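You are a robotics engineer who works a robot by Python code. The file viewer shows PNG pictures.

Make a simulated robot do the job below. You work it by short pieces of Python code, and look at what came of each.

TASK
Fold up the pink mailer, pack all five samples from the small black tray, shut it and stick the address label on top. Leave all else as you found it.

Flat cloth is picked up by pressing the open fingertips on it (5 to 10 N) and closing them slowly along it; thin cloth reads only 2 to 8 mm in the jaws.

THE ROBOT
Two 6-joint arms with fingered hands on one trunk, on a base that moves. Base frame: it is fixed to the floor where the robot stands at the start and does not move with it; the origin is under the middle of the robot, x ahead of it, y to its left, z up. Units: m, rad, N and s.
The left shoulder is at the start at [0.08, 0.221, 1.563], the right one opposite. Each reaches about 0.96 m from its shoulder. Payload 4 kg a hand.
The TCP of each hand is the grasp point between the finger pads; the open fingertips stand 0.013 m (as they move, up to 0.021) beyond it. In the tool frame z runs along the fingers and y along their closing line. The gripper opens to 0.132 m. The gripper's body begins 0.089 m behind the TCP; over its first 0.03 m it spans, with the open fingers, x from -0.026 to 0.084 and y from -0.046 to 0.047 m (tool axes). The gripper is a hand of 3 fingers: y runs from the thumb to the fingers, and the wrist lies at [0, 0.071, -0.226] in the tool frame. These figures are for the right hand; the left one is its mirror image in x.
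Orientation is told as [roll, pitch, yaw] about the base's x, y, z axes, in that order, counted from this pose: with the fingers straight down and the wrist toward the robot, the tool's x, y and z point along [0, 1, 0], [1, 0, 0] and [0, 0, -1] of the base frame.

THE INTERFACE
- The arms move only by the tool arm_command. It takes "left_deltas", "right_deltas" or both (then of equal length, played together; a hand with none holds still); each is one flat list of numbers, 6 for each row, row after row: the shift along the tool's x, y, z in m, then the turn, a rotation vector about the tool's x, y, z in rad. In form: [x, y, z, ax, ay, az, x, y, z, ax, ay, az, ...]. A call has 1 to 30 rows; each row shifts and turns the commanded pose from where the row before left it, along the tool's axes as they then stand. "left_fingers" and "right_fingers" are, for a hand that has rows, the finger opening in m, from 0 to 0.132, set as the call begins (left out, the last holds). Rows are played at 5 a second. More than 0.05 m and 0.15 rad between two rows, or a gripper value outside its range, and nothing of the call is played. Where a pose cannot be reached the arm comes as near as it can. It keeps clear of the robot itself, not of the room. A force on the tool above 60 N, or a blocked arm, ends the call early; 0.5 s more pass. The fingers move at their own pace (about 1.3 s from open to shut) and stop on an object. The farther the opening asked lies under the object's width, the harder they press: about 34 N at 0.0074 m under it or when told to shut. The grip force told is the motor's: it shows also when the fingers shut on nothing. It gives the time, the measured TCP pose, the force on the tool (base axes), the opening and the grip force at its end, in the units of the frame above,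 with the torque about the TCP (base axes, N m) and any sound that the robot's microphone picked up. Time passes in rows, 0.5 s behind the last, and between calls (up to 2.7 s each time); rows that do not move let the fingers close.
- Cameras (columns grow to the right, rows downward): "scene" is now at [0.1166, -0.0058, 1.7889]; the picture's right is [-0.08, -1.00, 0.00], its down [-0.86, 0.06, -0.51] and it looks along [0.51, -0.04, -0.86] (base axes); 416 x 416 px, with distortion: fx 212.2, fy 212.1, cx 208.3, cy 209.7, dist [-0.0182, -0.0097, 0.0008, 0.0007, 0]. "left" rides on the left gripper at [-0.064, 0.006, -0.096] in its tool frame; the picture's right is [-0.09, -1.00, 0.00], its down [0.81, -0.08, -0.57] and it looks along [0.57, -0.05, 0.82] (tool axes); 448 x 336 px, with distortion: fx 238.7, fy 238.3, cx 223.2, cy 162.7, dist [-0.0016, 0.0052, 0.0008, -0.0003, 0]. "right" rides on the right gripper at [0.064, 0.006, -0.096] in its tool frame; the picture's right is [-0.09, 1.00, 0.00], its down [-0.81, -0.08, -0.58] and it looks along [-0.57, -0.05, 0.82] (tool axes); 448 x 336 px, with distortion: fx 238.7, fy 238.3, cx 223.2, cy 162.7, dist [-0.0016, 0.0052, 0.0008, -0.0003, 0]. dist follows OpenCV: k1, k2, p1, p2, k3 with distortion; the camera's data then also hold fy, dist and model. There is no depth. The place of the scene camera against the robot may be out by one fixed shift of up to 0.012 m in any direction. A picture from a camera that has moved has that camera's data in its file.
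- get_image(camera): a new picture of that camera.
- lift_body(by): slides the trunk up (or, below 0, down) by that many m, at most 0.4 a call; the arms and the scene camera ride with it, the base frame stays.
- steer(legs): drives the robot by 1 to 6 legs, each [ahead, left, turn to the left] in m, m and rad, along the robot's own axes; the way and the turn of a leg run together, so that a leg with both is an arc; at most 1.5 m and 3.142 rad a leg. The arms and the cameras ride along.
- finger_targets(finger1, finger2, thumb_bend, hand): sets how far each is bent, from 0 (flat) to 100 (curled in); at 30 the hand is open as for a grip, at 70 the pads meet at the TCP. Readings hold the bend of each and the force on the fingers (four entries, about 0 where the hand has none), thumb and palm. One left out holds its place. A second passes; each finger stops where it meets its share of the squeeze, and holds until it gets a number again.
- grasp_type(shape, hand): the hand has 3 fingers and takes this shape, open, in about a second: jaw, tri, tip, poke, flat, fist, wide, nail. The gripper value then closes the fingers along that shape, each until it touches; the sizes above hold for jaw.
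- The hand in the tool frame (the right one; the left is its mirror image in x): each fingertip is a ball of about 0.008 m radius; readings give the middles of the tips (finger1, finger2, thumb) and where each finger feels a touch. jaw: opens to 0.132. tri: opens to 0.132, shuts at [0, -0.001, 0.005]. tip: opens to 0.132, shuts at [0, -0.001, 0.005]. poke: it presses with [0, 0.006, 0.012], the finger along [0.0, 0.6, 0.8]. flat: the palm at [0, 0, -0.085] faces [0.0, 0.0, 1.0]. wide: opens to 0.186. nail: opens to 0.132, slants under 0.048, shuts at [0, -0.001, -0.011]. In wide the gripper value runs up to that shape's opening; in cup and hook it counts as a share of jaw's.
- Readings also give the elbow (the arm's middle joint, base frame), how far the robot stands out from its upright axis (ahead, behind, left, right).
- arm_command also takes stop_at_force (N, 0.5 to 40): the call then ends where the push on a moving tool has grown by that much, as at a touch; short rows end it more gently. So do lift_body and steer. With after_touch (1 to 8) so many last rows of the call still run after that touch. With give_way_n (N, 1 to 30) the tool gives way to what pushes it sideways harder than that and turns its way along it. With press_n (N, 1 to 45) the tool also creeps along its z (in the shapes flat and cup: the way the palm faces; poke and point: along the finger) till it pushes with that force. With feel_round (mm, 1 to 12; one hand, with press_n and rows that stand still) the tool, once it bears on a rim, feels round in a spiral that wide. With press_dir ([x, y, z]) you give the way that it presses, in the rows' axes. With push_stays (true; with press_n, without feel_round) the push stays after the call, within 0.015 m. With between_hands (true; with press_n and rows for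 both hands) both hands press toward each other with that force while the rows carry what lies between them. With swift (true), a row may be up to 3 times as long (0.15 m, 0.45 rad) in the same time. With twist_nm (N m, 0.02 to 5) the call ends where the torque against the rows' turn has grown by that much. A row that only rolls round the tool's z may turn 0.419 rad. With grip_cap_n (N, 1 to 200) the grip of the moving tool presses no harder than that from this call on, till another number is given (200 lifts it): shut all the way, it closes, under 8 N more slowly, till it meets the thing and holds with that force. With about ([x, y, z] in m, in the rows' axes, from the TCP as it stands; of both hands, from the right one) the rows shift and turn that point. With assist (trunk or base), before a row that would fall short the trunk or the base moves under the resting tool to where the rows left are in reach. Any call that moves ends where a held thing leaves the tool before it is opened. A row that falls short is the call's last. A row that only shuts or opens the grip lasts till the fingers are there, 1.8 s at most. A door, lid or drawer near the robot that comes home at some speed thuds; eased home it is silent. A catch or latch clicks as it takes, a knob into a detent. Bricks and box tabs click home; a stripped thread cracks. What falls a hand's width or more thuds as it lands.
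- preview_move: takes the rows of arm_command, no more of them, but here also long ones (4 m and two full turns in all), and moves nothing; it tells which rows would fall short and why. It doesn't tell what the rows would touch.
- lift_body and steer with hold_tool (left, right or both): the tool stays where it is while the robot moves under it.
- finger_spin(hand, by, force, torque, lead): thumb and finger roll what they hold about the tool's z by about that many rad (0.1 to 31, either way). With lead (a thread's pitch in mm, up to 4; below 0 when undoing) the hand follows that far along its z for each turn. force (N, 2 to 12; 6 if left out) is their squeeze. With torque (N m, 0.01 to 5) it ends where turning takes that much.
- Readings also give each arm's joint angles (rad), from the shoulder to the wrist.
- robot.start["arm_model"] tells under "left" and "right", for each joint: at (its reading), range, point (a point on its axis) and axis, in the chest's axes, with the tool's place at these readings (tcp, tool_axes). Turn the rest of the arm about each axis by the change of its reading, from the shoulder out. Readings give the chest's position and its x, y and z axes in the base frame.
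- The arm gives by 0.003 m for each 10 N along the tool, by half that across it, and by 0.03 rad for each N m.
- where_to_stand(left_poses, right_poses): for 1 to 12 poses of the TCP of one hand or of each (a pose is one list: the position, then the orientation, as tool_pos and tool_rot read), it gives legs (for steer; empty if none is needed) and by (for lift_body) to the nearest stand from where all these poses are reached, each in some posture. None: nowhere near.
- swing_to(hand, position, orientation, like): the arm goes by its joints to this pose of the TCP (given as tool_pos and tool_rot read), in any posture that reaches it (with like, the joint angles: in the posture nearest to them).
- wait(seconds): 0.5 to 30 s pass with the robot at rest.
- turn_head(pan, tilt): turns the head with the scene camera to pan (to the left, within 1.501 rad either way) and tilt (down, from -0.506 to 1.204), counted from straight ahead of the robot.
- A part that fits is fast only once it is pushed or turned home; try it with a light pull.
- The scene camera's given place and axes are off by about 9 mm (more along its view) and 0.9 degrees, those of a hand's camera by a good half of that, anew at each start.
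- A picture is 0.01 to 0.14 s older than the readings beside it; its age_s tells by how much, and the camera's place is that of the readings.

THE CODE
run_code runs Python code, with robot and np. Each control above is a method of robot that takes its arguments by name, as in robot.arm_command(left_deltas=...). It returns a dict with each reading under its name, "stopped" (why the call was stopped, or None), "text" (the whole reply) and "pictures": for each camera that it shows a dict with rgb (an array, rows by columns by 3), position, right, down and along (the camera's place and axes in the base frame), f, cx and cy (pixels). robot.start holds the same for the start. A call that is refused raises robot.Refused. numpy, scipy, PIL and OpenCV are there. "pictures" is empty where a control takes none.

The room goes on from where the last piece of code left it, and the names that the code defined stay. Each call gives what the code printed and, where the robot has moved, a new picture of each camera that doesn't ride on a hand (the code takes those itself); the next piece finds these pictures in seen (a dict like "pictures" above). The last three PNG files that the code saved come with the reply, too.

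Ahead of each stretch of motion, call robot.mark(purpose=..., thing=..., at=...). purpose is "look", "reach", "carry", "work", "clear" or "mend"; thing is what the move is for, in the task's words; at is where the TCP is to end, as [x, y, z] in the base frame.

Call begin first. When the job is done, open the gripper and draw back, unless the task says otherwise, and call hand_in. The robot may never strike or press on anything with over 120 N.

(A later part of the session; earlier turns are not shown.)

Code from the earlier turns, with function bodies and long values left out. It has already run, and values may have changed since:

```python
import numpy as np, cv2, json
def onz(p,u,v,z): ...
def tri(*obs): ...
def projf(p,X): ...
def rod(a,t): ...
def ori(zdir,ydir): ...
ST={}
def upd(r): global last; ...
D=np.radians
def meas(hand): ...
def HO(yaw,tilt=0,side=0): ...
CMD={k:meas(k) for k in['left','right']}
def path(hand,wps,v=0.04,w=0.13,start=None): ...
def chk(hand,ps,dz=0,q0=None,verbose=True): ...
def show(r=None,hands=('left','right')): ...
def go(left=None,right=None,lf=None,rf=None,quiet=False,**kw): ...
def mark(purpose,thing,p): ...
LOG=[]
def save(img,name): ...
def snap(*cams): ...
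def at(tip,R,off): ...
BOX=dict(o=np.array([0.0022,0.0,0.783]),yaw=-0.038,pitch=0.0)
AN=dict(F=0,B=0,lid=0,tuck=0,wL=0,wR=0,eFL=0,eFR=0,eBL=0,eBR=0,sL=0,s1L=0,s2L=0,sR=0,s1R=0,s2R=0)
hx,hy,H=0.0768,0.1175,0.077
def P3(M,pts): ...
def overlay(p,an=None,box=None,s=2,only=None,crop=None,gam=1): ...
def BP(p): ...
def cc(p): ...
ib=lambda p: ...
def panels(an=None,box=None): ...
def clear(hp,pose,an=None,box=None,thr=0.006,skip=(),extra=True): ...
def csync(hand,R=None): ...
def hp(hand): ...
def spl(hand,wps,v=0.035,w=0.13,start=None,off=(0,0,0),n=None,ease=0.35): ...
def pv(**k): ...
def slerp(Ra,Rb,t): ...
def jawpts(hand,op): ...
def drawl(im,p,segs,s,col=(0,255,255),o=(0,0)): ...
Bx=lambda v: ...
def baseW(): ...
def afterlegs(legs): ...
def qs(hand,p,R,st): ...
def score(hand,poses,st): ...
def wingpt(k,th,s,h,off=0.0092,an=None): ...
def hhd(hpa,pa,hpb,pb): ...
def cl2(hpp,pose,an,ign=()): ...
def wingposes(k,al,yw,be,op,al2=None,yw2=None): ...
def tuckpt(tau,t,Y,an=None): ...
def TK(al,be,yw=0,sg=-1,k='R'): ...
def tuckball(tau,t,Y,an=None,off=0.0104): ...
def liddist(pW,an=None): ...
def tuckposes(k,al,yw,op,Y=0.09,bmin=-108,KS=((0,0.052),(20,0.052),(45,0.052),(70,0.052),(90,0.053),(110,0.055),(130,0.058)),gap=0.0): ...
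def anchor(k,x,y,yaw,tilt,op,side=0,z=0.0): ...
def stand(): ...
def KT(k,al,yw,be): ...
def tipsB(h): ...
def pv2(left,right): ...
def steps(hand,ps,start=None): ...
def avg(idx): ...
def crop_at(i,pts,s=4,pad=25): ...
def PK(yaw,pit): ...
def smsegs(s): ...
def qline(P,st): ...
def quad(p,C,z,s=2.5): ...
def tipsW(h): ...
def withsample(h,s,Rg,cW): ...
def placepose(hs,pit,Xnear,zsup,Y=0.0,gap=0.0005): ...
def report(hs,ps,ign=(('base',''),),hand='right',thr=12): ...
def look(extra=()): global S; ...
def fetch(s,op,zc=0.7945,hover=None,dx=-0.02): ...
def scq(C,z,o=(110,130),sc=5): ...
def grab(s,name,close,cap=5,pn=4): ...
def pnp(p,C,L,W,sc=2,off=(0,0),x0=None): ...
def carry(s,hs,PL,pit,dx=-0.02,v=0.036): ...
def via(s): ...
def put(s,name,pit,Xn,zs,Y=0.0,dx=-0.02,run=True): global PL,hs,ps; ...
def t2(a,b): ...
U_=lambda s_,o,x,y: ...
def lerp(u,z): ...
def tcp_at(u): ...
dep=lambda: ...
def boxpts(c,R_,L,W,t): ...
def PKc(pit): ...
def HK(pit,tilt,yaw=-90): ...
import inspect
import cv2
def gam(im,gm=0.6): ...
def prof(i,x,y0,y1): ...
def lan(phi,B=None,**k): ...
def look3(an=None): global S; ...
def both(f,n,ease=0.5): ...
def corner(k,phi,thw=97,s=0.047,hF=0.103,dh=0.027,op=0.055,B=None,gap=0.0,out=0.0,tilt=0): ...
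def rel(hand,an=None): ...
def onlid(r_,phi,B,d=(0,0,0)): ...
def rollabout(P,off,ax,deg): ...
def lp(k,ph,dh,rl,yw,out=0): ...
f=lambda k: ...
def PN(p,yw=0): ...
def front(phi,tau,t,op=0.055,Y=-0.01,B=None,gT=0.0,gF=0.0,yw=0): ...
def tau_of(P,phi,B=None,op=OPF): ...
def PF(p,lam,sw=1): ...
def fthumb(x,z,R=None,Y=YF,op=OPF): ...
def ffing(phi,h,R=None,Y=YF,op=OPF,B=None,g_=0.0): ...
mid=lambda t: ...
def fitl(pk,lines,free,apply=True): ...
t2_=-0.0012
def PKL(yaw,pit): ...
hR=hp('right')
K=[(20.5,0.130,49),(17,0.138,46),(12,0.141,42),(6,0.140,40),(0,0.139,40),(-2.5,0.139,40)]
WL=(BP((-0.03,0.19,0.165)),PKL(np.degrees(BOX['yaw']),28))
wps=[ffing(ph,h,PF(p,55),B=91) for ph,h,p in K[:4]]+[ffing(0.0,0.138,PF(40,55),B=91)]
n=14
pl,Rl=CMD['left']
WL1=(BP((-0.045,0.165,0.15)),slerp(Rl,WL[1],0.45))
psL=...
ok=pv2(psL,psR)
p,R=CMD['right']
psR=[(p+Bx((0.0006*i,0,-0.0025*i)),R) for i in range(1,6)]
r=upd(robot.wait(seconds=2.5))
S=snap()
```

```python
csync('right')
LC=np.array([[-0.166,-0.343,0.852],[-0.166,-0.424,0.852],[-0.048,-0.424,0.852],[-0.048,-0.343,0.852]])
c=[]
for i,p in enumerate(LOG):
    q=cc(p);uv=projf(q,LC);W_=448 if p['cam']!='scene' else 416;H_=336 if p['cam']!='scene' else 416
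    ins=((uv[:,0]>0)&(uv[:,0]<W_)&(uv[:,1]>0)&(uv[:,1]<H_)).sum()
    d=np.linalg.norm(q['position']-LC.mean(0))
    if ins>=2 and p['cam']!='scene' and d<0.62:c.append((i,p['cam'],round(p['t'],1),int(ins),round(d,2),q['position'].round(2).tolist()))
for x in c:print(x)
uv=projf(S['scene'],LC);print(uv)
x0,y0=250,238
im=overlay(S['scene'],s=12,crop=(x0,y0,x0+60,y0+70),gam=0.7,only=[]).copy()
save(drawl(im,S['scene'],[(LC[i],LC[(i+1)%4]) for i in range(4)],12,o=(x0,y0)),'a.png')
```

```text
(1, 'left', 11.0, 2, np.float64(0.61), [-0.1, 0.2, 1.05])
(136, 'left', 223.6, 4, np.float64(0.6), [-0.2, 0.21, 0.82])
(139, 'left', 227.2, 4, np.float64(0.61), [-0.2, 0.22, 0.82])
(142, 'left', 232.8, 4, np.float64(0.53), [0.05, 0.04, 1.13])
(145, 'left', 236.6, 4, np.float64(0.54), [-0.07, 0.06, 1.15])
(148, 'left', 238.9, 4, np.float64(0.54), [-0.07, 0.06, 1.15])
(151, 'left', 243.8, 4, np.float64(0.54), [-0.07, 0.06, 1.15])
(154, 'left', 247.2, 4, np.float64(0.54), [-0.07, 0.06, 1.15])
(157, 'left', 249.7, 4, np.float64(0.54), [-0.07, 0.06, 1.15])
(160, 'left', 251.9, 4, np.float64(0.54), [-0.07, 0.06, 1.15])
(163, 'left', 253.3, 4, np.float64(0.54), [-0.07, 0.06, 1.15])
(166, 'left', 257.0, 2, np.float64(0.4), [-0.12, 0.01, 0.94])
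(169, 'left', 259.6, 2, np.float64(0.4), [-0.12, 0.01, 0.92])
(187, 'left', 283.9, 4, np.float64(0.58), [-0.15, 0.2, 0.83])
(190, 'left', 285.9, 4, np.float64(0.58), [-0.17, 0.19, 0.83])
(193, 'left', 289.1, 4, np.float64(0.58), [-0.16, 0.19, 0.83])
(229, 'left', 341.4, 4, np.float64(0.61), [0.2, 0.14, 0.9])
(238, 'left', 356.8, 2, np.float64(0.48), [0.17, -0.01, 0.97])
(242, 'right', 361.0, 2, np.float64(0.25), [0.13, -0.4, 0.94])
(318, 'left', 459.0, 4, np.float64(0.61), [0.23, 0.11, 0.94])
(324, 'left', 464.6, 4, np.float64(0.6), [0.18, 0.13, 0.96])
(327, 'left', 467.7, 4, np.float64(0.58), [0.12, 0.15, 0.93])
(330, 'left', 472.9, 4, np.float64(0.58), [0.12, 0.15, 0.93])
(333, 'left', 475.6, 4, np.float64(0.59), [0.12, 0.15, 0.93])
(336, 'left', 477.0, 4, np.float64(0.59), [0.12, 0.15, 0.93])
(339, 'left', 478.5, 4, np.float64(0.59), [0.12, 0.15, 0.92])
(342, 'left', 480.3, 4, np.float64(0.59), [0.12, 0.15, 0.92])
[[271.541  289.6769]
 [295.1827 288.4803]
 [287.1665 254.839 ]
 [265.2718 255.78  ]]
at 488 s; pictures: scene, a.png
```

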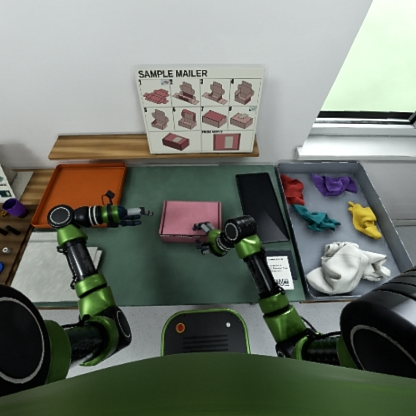

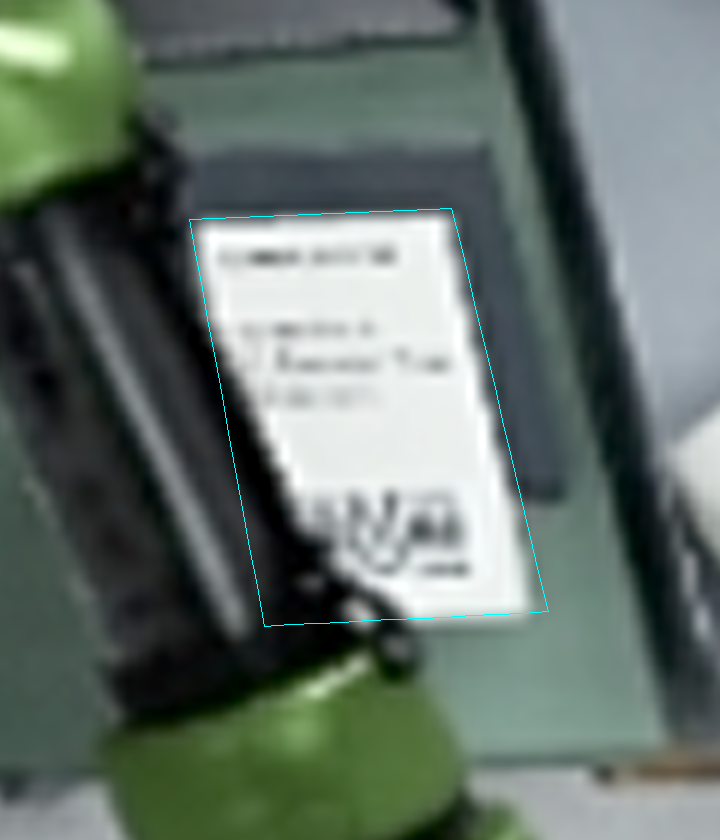

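```python
ims=[]
for i in(136,187,193,166,169,157,242,229):
    q=cc(LOG[i]);uv=projf(q,LC);c=uv[uv[:,0]>-900].mean(0);u=int(np.clip(c[0],50,398));v=int(np.clip(c[1],50,286))
    im=cv2.resize(gam(q['rgb'],0.7)[v-50:v+50,u-50:u+50],None,fx=4,fy=4,interpolation=cv2.INTER_CUBIC).copy();cv2.putText(im,str(i),(5,20),0,0.7,(255,255,0),2)
    for w_ in uv:cv2.circle(im,(int((w_[0]-u+50.5)*4),int((w_[1]-v+50.5)*4)),3,(255,0,0),-1)
    ims.append(im)
save(np.vstack([np.hstack(ims[:4]),np.hstack(ims[4:])]),'a.png')
def PW(p,yw=0,lean=0):
    y=np.array([np.cos(D(p)),0,np.sin(D(p))]);z=np.array([np.sin(D(p)),0,-np.cos(D(p))])
    return rod([0,0,1],D(yw))@rod(y,D(lean))@ori(z,y)
print(PW(90,0,20).round(2))
for dx in(0,-0.08,-0.12,-0.16,-0.2,-0.24):
  for cz in(1.38,1.30,1.22):
    st_=(-0.393+dx,-0.112,1.3,cz);o=[]
    for R in(PW(90),PW(80),PW(85,0,-20),PW(85,0,20)):
        o.append(min(qs('right',np.array(p),R,st_)[1] for p in((-0.15,-0.383,0.853),(-0.20,-0.383,0.86),(-0.19,-0.37,0.90))))
    print(dx,cz,np.round(o,2),'place',round(qs('right',np.array((0.07,-0.08,0.885)),PW(68),st_)[1],2),'L',np.round(qs('left',np.array((0.165,-0.075,0.866)),PKL(-3,35),st_)[1:],2))
```

```text
[[-0.34  0.    0.94]
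 [ 0.94  0.    0.34]
 [ 0.    1.   -0.  ]]
0 1.38 [-0.94 -0.88 -0.98 -0.34] place 0.55 L [0.75 0.22]
0 1.3 [-0.94 -0.88 -0.98 -0.34] place 0.33 L [0.57 0.27]
0 1.22 [-0.94 -0.88 -0.98 -0.51] place 0.09 L [0.44 0.31]
-0.08 1.38 [-0.28 -0.04 -0.11  0.18] place 0.61 L [0.87 0.16]
-0.08 1.3 [-0.28 -0.04 -0.11  0.11] place 0.39 L [0.69 0.2 ]
-0.08 1.22 [-0.28 -0.19 -0.13 -0.06] place 0.16 L [0.51 0.23]
-0.12 1.38 [0.25 0.23 0.26 0.42] place 0.64 L [0.89 0.13]
-0.12 1.3 [0.17 0.05 0.12 0.17] place 0.42 L [0.72 0.17]
-0.12 1.22 [-0.07 -0.18 -0.12 -0.05] place 0.2 L [0.55 0.2 ]
-0.16 1.38 [0.32 0.32 0.35 0.44] place 0.67 L [0.92 0.09]
-0.16 1.3 [0.18 0.08 0.14 0.2 ] place 0.46 L [0.75 0.13]
-0.16 1.22 [-0.06 -0.15 -0.09 -0.02] place 0.24 L [0.59 0.16]
-0.2 1.38 [0.42 0.35 0.42 0.47] place 0.72 L [0.97 0.06]
-0.2 1.3 [0.21 0.11 0.18 0.23] place 0.5 L [0.8  0.09]
-0.2 1.22 [-0.02 -0.1  -0.05  0.02] place 0.29 L [0.64 0.12]
-0.24 1.38 [0.5  0.4  0.47 0.52] place 0.77 L [0.71 0.02]
-0.24 1.3 [0.25 0.17 0.23 0.28] place 0.55 L [0.87 0.06]
-0.24 1.22 [ 0.03 -0.04  0.02  0.08] place 0.35 L [0.71 0.08]
at 488 s; pictures: a.png
```

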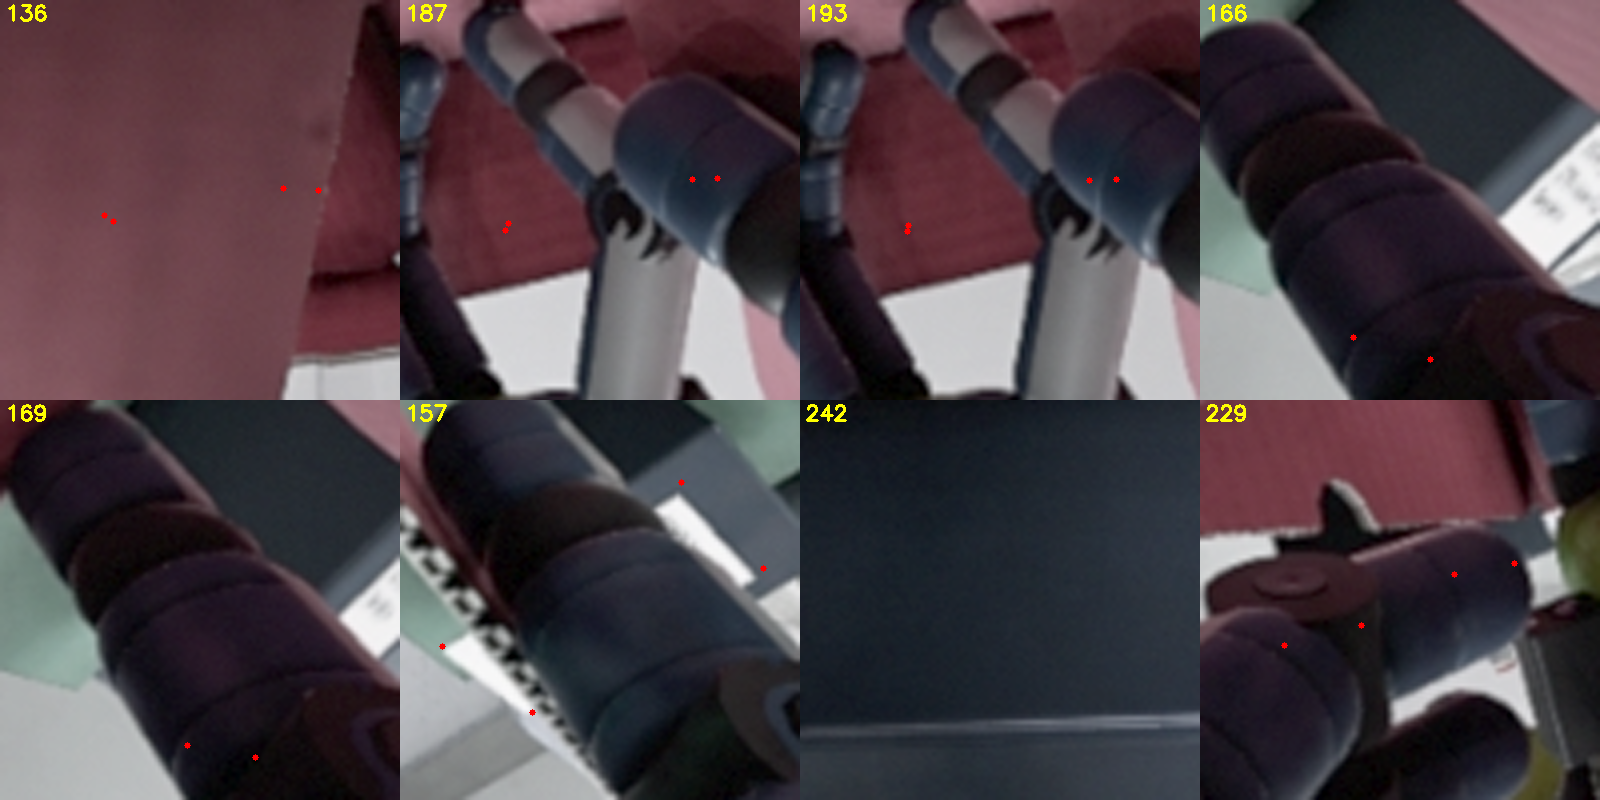

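```python
p,R=CMD['right'];psR=spl('right',[(p+Bx((-0.002,0,0.012)),R),(p+Bx((-0.018,-0.012,0.045)),slerp(R,PW(85),0.12))],n=6,ease=0.6)
print(pv(right=psR));mark('clear','mailer lid',psR[-1][0]);r=go(right=psR);S=snap()
def plain():
    save(overlay(S['scene'],s=8,crop=(140,180,240,260),gam=0.7,only=[]),'a.png');save(overlay(S['left'],s=2,gam=0.7,only=[]),'b.png');save(overlay(S['right'],s=2,gam=0.7,only=[]),'c.png')
plain()
```

```text
{'right': 'ok'}
left W [0.0875 0.0963 0.9335] err [0.5 0.9 1. ] 0.008 F [0.8 0.  0.2] open 0.0552 grip 0.2 ff [0.0, 0.0, 0.1, 0.0, 0.1, 0.0]
right W [ 0.0237 -0.1098  0.9009] err [ 0.3 -1.   0.2] 0.009 F [ 0.9 -0.1  0.1] open 0.0359 grip 0.1 ff [0.0, 0.0, 0.0, 0.0, 0.1, 0.1]
  > right joints allow a turn about the tool's z of: [2.618, -3.142]
t 490.1
at 490 s; pictures: scene, a.png, b.png, c.png
```

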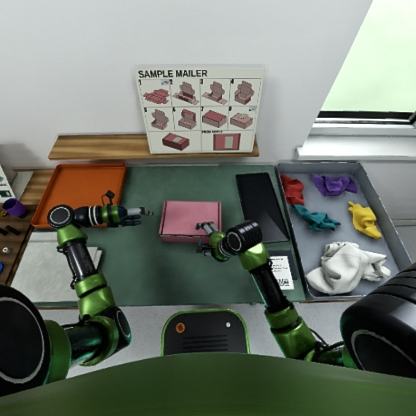

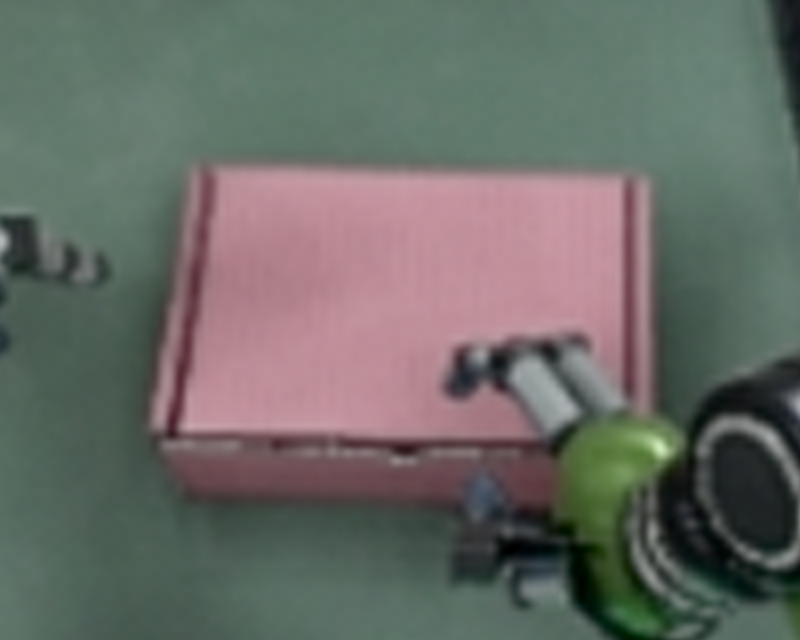

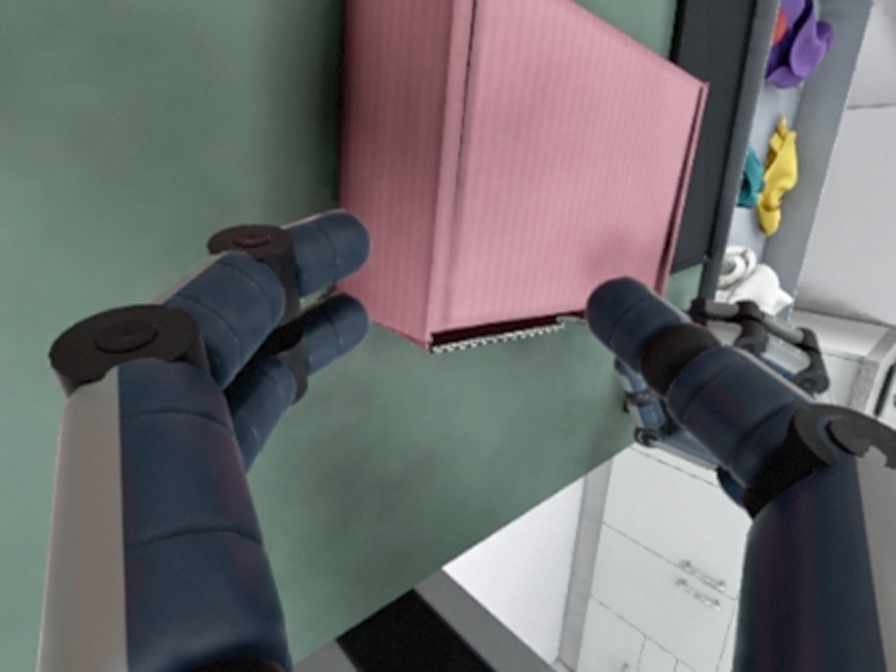

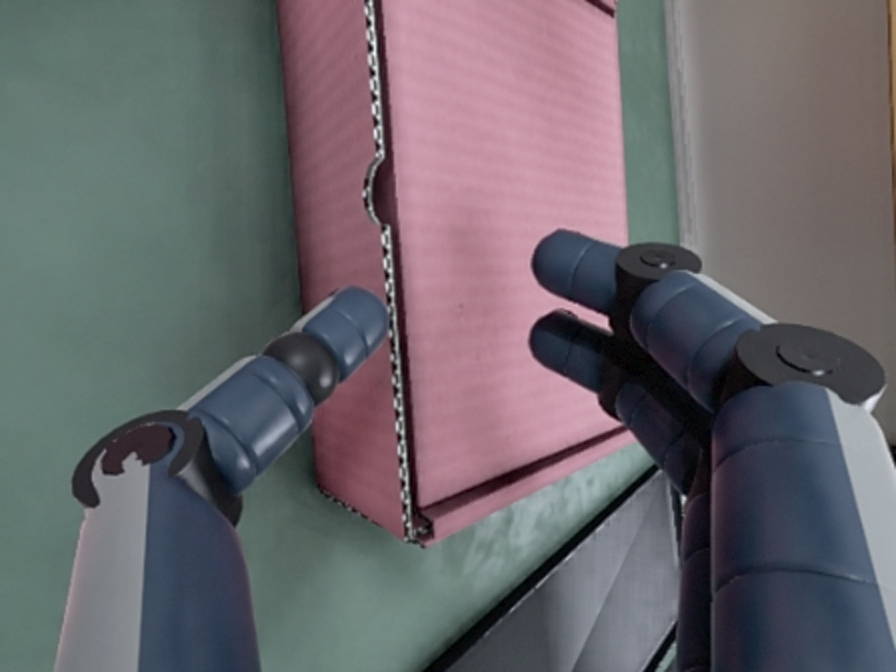

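```python
L_,R_,C_=S['left'],S['right'],S['scene']
AN.update(lan(-2,91,tuck=86,wL=90,wR=90));BOX['o'][0]=0.119;BOX['yaw']=D(-3)
sx=lambda x,y:(x+140*8,y+180*8)
pk=[(L_,2,'F',(0.077,-0.116,t2_),(433,349)),(L_,2,'lid',(0.15,0.1065,-0.0024),(442,329)),(L_,2,'B',(0.077,-0.116,-0.0024),(705,83)),(R_,2,'F',(0.077,0.116,t2_),(409,540)),(R_,2,'base',(-hx,-hy,-0.0024),(319,487)),(R_,2,'lid',(0.15,-0.1065,-0.0024),(418,508)),
    (C_,8,'base',(-hx,hy),sx(183,498)),(C_,8,'B',(0.077,0.116,-0.0024),sx(193,165)),(C_,8,'B',(0.077,-0.116,-0.0024),sx(650,177)),(C_,8,'F',(0.077,-0.116,t2_),sx(158,443))]
ln=[(R_,2,'F',(0.077,-0.05,t2_),(0.077,0.1,t2_),(370,10)),(R_,2,'base',(-hx-0.002,0.05,0),(-hx-0.002,-0.1,0),(278,10)),(R_,2,'lid',(0,0.1,-0.0024),(0,-0.1,-0.0024),(625,200)),(L_,2,'base',(-0.05,hy+0.002,0),(0.05,hy+0.002,0),(345,20))]
fitl(pk,ln,['ox','oy','yaw','F','B','lid']);print(180-AN['B']-AN['lid'],P3(panels()['lid'][0],[(0,0,-0.0024),(0.075,0,-0.0024),(0.15,0,-0.0024)]).round(4))
mark('reach','address label',meas('right')[0]+[-0.17,0,0])
r=upd(robot.steer(legs=[[-0.17,0,0]]))
for h in('left','right'):CMD[h]=meas(h)
show(r);print(stand());S=snap();save(overlay(S['scene'],s=2,only=['base','lid']),'a.png');save(overlay(S['left'],s=2,gam=0.7,only=['lid','base']),'b.png');save(overlay(S['right'],s=2,gam=0.7,only=['lid','base']),'c.png')
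```

```text
{'ox': 121.0, 'oy': -74.0, 'yaw': -3.6, 'F': 86.3, 'B': 92.1, 'lid': 90.2} res [-0.1 -0.4  1.2  0.1  0.4  0.6  0.6  0.3  0.3 -0.7 -0.3 -2.   0.1 -0.2
  0.7  0.  -0.8 -0.4 -0.2  0.4 -0.7 -0.5 -0.2 -1.5]
-2.3688657372316158 [[ 0.1947 -0.0787  0.8618]
 [ 0.1199 -0.074   0.8587]
 [ 0.0451 -0.0692  0.8556]]
left W [-0.0789  0.0919  0.9326] err [0. 0. 0.] 0.000 F [ 0.6 -0.1 -0.4] open 0.0552 grip 0.0 ff [0.1, 0.0, 0.1, 0.0, 0.0, 0.0]
right W [-0.1419 -0.1135  0.9008] err [0. 0. 0.] 0.000 F [-0.1  1.1  0.2] open 0.0359 grip 0.0 ff [0.1, 0.0, 0.0, 0.1, 0.0, 0.0]
t 492.3
(np.float64(-0.5611536952677549), np.float64(-0.1151595861721619), np.float64(1.3750987083139738), 1.3803)
at 492 s; pictures: scene, a.png, b.png, c.png
```

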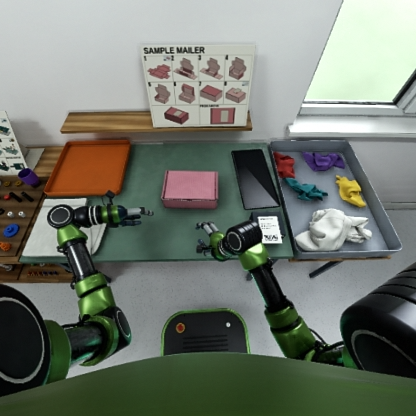

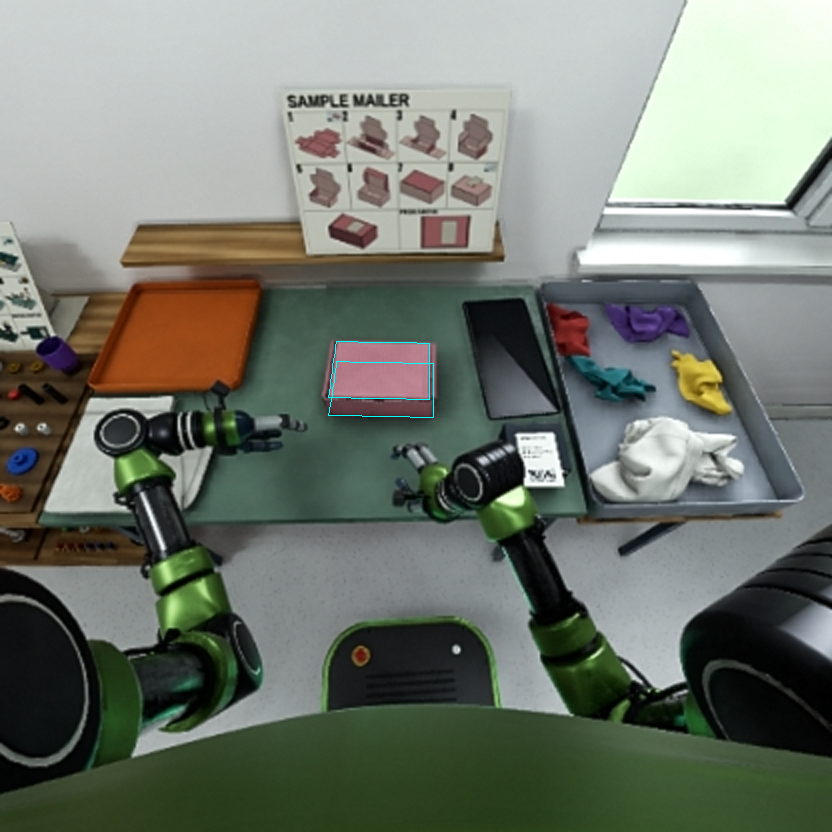

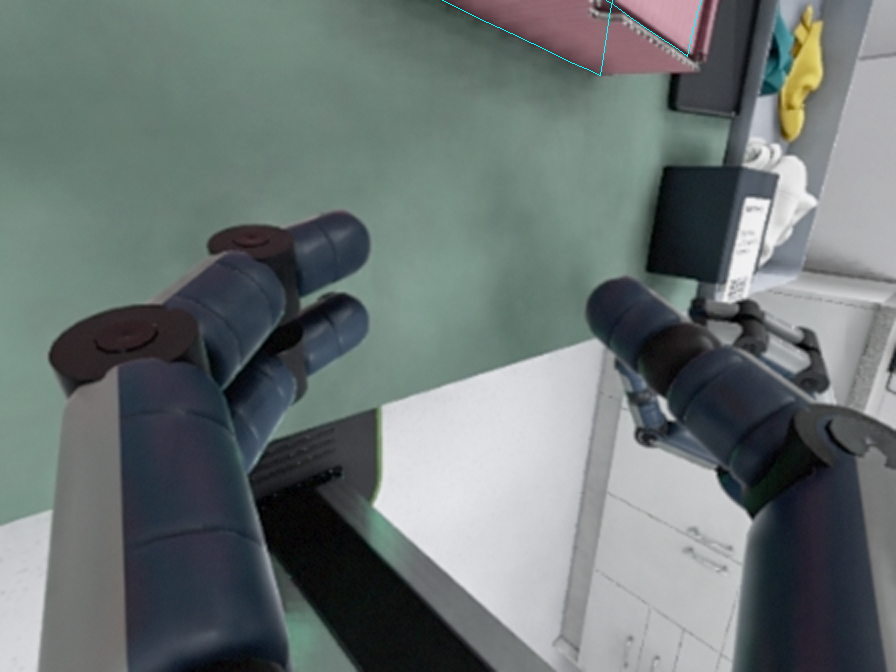

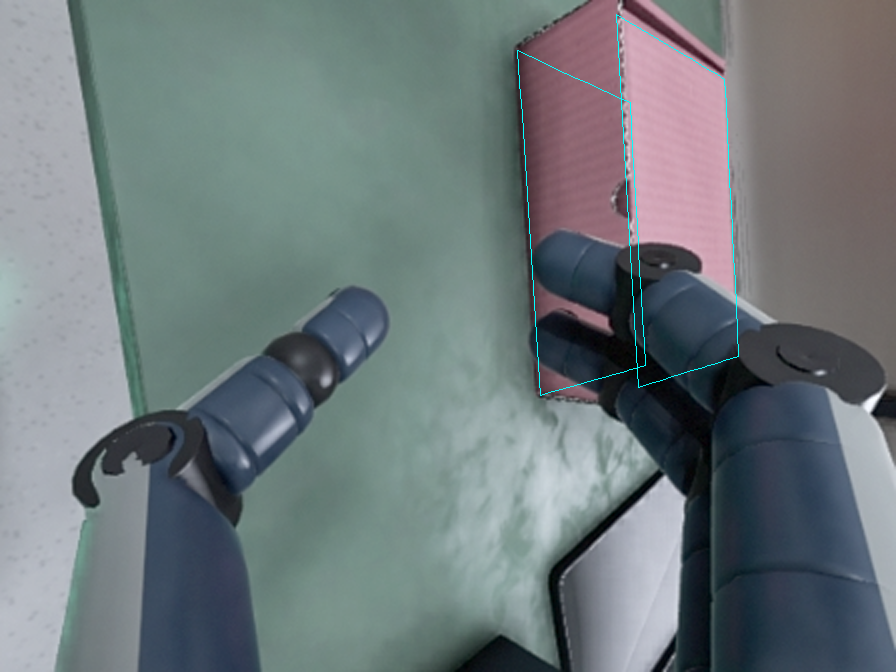

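```python
L_,R_,C_=S['left'],S['right'],S['scene']
A=overlay(L_,s=9,gam=0.7,only=[],crop=(315,75,405,165));B_=overlay(C_,s=18,gam=0.7,only=[],crop=(245,205,290,250))
save(np.hstack([A,B_]),'a.png');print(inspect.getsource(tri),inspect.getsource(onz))
print(((projf(L_,LC)-[315,75]+.5)*9).round(),((projf(C_,LC)-[245,205]+.5)*18+[810,0]).round())
```

```text
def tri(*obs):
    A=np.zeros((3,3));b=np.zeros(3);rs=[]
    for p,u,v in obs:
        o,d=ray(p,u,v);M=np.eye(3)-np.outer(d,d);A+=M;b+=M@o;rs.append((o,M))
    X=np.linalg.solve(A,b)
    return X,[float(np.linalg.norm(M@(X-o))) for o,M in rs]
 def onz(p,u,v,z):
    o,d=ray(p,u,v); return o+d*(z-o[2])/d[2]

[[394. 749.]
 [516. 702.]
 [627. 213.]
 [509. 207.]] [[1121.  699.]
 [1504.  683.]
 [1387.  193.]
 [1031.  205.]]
at 492 s; pictures: a.png
```

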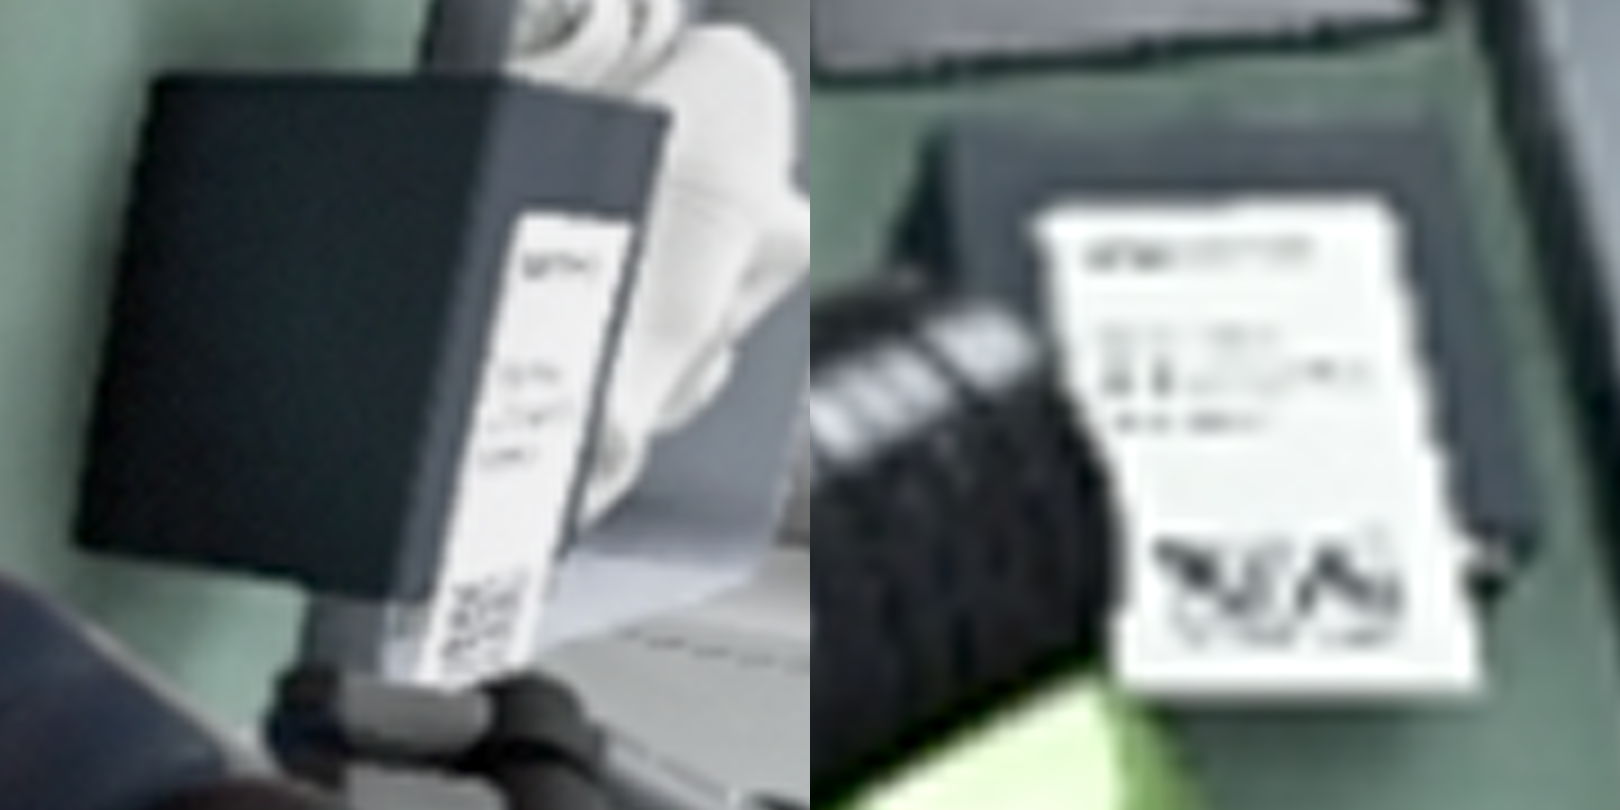

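```python
lp_=lambda x,y:(L_,315+(x+.5)/9-.5,75+(y+.5)/9-.5);sp_=lambda x,y:(C_,245+(x-810+.5)/18-.5,205+(y+.5)/18-.5)
for nme,a,b in(('far-left',(520,212),(1035,208)),('far-right',(630,222),(1390,198)),('disp far-left',(497,80),(950,122)),('disp far-right',(670,110),(1445,112)),('disp near-right',(562,560),(1535,540))):
    X,e=tri(lp_(*a),sp_(*b));print(nme,X.round(4),np.round(e,4))
for z in(0.85,):
    print([onz(*sp_(*b),z).round(4) for b in((1115,692),(1482,692),(1390,198),(1035,208))])
    print([onz(*lp_(*b),z).round(4) for b in((385,600),(497,80),(422,670),(520,212))],[onz(*lp_(*b),0.78).round(4) for b in((76,545),(153,75))])
RG=PW(88,-1.5);GA=(np.array([-0.215,-0.381,0.853]),RG)
pc,Rc=CMD['right']
wps=[(np.array([-0.19,-0.19,0.895]),slerp(Rc,RG,0.4)),(np.array([-0.225,-0.30,0.872]),slerp(Rc,RG,0.8)),GA]
psR=spl('right',wps,v=0.036,w=0.13,ease=0.5);h5=jawpts('right',0.05);report(h5,psR,ign=());print(pv(right=psR))
print([min(clear(h5,P,thr=0.06) or[''],key=lambda s:int(s.split()[-1]) if s else 0) for P in psR])
```

```text
far-left [-0.0495 -0.3435  0.854 ] [0.0005 0.0005]
far-right [-0.0502 -0.424   0.8532] [0. 0.]
disp far-left [-0.0239 -0.3291  0.8492] [0.0003 0.0003]
disp far-right [-0.0255 -0.4429  0.8504] [0.0012 0.0012]
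disp near-right [-0.1326 -0.4389  0.8507] [0.0008 0.0008]
[array([-0.1638, -0.3426,  0.85  ]), array([-0.1671, -0.4198,  0.85  ]), array([-0.0485, -0.4253,  0.85  ]), array([-0.0478, -0.3445,  0.85  ])]
[array([-0.1303, -0.3244,  0.85  ]), array([-0.0237, -0.3271,  0.85  ]), array([-0.15  , -0.3573,  0.85  ]), array([-0.0491, -0.3575,  0.85  ])] [array([-0.1297, -0.3263,  0.78  ]), array([-0.023 , -0.3266,  0.78  ])]
n 11 (np.float64(0.036), 0.114)
right n 11 min margin 0.25 at 7 max step 0.77 q end [ 0.77 -0.81  0.    2.    0.87 -0.69 -1.27]
{'right': "right hand would fall short: row 9, 10, 11 (row 9: the arm would meet the robot's body; short by 0.01 m and 0.017 rad; the last pose is in reach with the trunk moved by 0.2 m; with assist the robot looks for a place from which the rows are in reach)\nright fingertips at the last pose, as now bent (base frame): [[0.325, -0.144, 0.879], [0.317, -0.167, 0.879], [0.318, -0.155, 0.826]]"}
['', '', '', '', '', '', '', 'table/thd 57', 'label/thd 49', 'table/thd 43', 'table/thd 37']
at 492 s; pictures: scene
```

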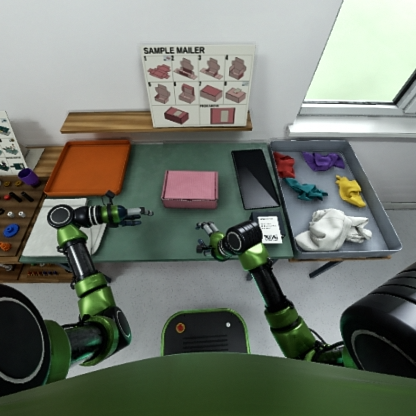

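```python
LG=np.array([-0.1575,-0.3812,0.8515]);LY=-1.3
for yw in(12,20,28):
  for pit in(88,80):
    RG=PW(pit,yw);zt=RG[:,2]*[1,1,0];G=at(LG,RG,(0,0,0.005));GA=(G[0]-0.045*zt,RG)
    wps=[(np.array([-0.175,-0.20,0.895]),slerp(Rc,RG,0.3)),(np.array([-0.205,-0.31,0.875]),slerp(Rc,RG,0.65)),(GA[0]+[-0.006,0.015,0.004],slerp(Rc,RG,0.95)),GA]
    psR=spl('right',wps,v=0.036,w=0.13,ease=0.5);ext=psR+path('right',[G,(G[0]+[-0.01,0,0.03],RG)],start=GA,v=0.025)
    print(yw,pit,end=' ');chk('right',ext);print('   ',pv(right=ext)['right'][:140],min((min(clear(h5,P,thr=0.1) or['x 99'],key=lambda s:int(s.split()[-1])) for P in psR),key=lambda s:int(s.split()[-1])))
```

```text
12 88 right n 15 min margin 0.26 at 3 max step 0.31 q end [ 0.82 -0.66  0.    2.04  0.82 -1.03 -1.32]
    right hand would fall short: row 7, 8, 9, 10, 11 (row 7: the arm would meet the robot's body; short by 0.032 m and 0.07 rad; the last pose i table/thd 32
12 80 right n 15 min margin 0.25 at 4 max step 0.26 q end [ 0.74 -0.67  0.    2.14  0.61 -1.09 -1.11]
    right hand would fall short: row 7, 8, 9, 10, 11 (row 7: the arm would meet the robot's body; short by 0.027 m and 0.052 rad; the last pose  label/f2d 31
20 88 right n 15 min margin 0.27 at 3 max step 0.31 q end [ 0.92 -0.59  0.    2.01  0.84 -1.23 -1.46]
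    right hand would fall short: row 6, 7, 8, 9, 10, 11 (row 6: the arm would meet the robot's body; short by 0.017 m and 0.035 rad; the last po table/thd 31
20 80 right n 15 min margin 0.26 at 4 max step 0.27 q end [ 0.84 -0.59  0.    2.11  0.66 -1.27 -1.29]
    right hand would fall short: row 6, 7, 8, 9, 10, 11 (row 6: the arm would meet the robot's body; short by 0.012 m and 0.017 rad; the last po label/f2d 29
28 88 right n 15 min margin 0.28 at 3 max step 0.31 q end [ 0.96 -0.51  0.    1.97  0.84 -1.39 -1.56]
    right hand would fall short: row 6, 7, 8, 9, 10, 11 (row 6: the arm would meet the robot's body; short by 0.031 m and 0.07 rad; the last pos table/thm 30
28 80 right n 15 min margin 0.27 at 3 max step 0.27 q end [ 0.9  -0.52  0.    2.07  0.68 -1.42 -1.42]
    right hand would fall short: row 6, 7, 8, 9, 10, 11 (row 6: the arm would meet the robot's body; short by 0.025 m and 0.052 rad; the last po label/f2d 27
at 492 s; pictures: scene
```

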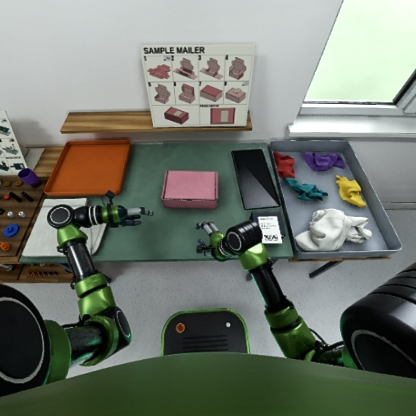

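```python
def tryst(dx,dy,dz,yw,pit=86,app=0.04):
    sh=np.array([dx,dy,-dz]);RG=PW(pit,yw);zt=RG[:,2]*[1,1,0];G=at(LG+sh,RG,(0,0,0.005));GA=(G[0]-app*zt,RG)
    wps=[(np.array([-0.17,-0.21,0.895])+sh*0.5,slerp(Rc,RG,0.45)),(np.array([-0.20,-0.32,0.872])+sh,slerp(Rc,RG,0.85)),GA]
    ps_=spl('right',wps,v=0.036,w=0.13,ease=0.5);ext=ps_+path('right',[G,(G[0]+[-0.015,0,0.035],RG)],start=GA,v=0.025)
    C=np.array(ST['chest axes']).T;m,q=chk('right',ps_,verbose=False);t=pv(right=ext)['right']
    st_=stand();st_=(st_[0]-dx,st_[1]-dy,st_[2],st_[3]+dz)
    return round(m,2),q.round(2),t[28:100] if t!='ok' else t,'L slack',round(qs('left',np.array((0.165,-0.075,0.866)),PKL(-3,40),st_)[2],3)
for a in((0,0,0,-10),(0,0,0,-18),(0,0,0.08,-1),(0,0,0.14,-1),(0,0,0.08,-10),(0.04,0,0,-1),(0.04,0,0,-10),(0.08,0,0,-1),(0.05,0.05,0,-1)):print(a,tryst(*a))
```

```text
(0, 0, 0, -10) (np.float64(0.27), array([ 0.  , -0.81,  0.  ,  2.02, -0.34, -0.44,  0.44]), 'ok', 'L slack', np.float64(0.092))
(0, 0, 0, -18) (np.float64(0.27), array([-0.46, -0.77,  0.  ,  2.01, -0.8 , -0.8 ,  1.25]), 'ok', 'L slack', np.float64(0.092))
(0, 0, 0.08, -1) (np.float64(0.35), array([ 0.63, -0.68,  0.  ,  1.71,  0.94, -0.52, -1.3 ]), " row 9, 10, 11 (row 9: the arm would meet the robot's body; short by 0.0", 'L slack', np.float64(0.046))
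(0, 0, 0.14, -1) (np.float64(0.38), array([ 0.63, -0.57,  0.  ,  1.45,  1.2 , -0.44, -1.6 ]), " row 10, 11, 12 (row 10: the arm would meet the robot's body; short by 0", 'L slack', np.float64(0.006))
(0, 0, 0.08, -10) (np.float64(0.35), array([ 0.  , -0.7 ,  0.  ,  1.72, -0.56, -0.27,  0.68]), 'ok', 'L slack', np.float64(0.046))
(0.04, 0, 0, -1) (np.float64(0.3), array([ 0.41, -0.7 ,  0.  ,  1.99,  0.5 , -0.58, -0.69]), " row 9, 10 (row 9: the arm would meet the robot's body; short by 0.021 m", 'L slack', np.float64(0.059))
(0.04, 0, 0, -10) (np.float64(0.3), array([ 0.01, -0.71,  0.  ,  1.99, -0.28, -0.5 ,  0.38]), 'ok', 'L slack', np.float64(0.059))
(0.08, 0, 0, -1) (np.float64(0.33), array([ 0.31, -0.61,  0.  ,  1.95,  0.35, -0.59, -0.48]), " row 9, 10 (row 9: the arm would meet the robot's body; short by 0.007 m", 'L slack', np.float64(0.025))
(0.05, 0.05, 0, -1) (np.float64(0.32), array([-0.07, -0.7 ,  0.  ,  1.99, -0.16, -0.5 ,  0.22]), 'ok', 'L slack', np.float64(0.057))
at 492 s; pictures: scene
```

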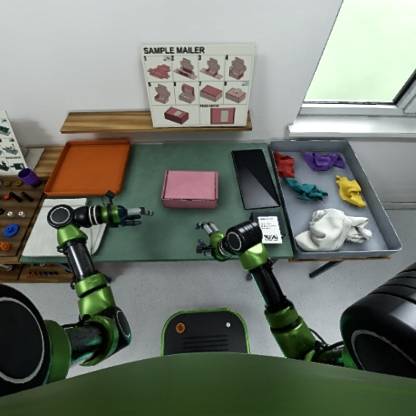

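```python
RG=PW(90,-10);zt=RG[:,2]*[1,1,0];G=at(LG,RG,(0,0,0.005));GA=(G[0]-0.036*zt+[0,0,0.002],RG)
wps=[(np.array([-0.168,-0.21,0.895]),slerp(Rc,RG,0.45)),(np.array([-0.195,-0.32,0.872]),slerp(Rc,RG,0.85)),GA]
psR=spl('right',wps,v=0.034,w=0.125,ease=0.6);h4=hp('right');report(h4,psR,ign=());ok=pv(right=psR+path('right',[G],start=GA));print(ok)
cs=[min(clear(h4,P,thr=0.1) or['x 99'],key=lambda s:int(s.split()[-1])) for P in psR];print(cs)
if ok['right']=='ok' and min(int(c.split()[-1]) for c in cs)>12:
    mark('reach','address label',GA[0]);r=go(right=psR);S=snap();print(ST['right_joint angles'],tipsW('right').round(4))
    LC=np.array([[-0.165,-0.342,0.8515],[-0.168,-0.4205,0.8515],[-0.050,-0.424,0.8515],[-0.0485,-0.3437,0.8515]]);LS=[(LC[i],LC[(i+1)%4]) for i in range(4)]
    save(drawl(overlay(S['right'],s=2,gam=0.8,only=[]).copy(),S['right'],LS,2),'c.png')
    save(drawl(overlay(S['left'],s=6,gam=0.8,only=[],crop=(300,70,448,230)).copy(),S['left'],LS,6,o=(300,70)),'b.png')
    save(drawl(overlay(S['scene'],s=10,gam=0.8,only=[],crop=(235,205,315,285)).copy(),S['scene'],LS,10,o=(235,205)),'a.png')
```

```text
n 12 (np.float64(0.032), 0.116)
right n 12 min margin 0.28 at 4 max step 0.14 q end [-0.   -0.8   0.    1.97 -0.47 -0.35  0.57]
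{'right': 'ok'}
['table/thd 91', 'table/thm 89', 'table/thm 86', 'table/thm 82', 'table/thm 78', 'table/thm 73', 'table/thm 66', 'label/thd 49', 'label/thd 27', 'label/thd 21', 'label/thd 24', 'label/thd 26']
left W [-0.0806  0.0917  0.9334] err [-1.6 -0.2  0.8] 0.001 F [-0.1  0.4 -0.5] open 0.0552 grip 0.0 ff [0.1, 0.0, 0.0, 0.1, 0.0, 0.0]
right W [-0.1989 -0.3747  0.8544] err [-1.  -0.6  0.9] 0.006 F [-0.6  0.3 -0.1] open 0.0359 grip 0.1 ff [0.0, 0.1, 0.0, 0.0, 0.0, 0.0]
  > right joints allow a turn about the tool's z of: [0.0, -2.967]
t 495.9
[0.002, -0.81, 0.0, 1.976, -0.48, -0.33, 0.586] [[-0.1918 -0.364   0.8806]
 [-0.1959 -0.3874  0.881 ]
 [-0.1947 -0.3753  0.8274]]
at 496 s; pictures: scene, c.png, b.png, a.png
```

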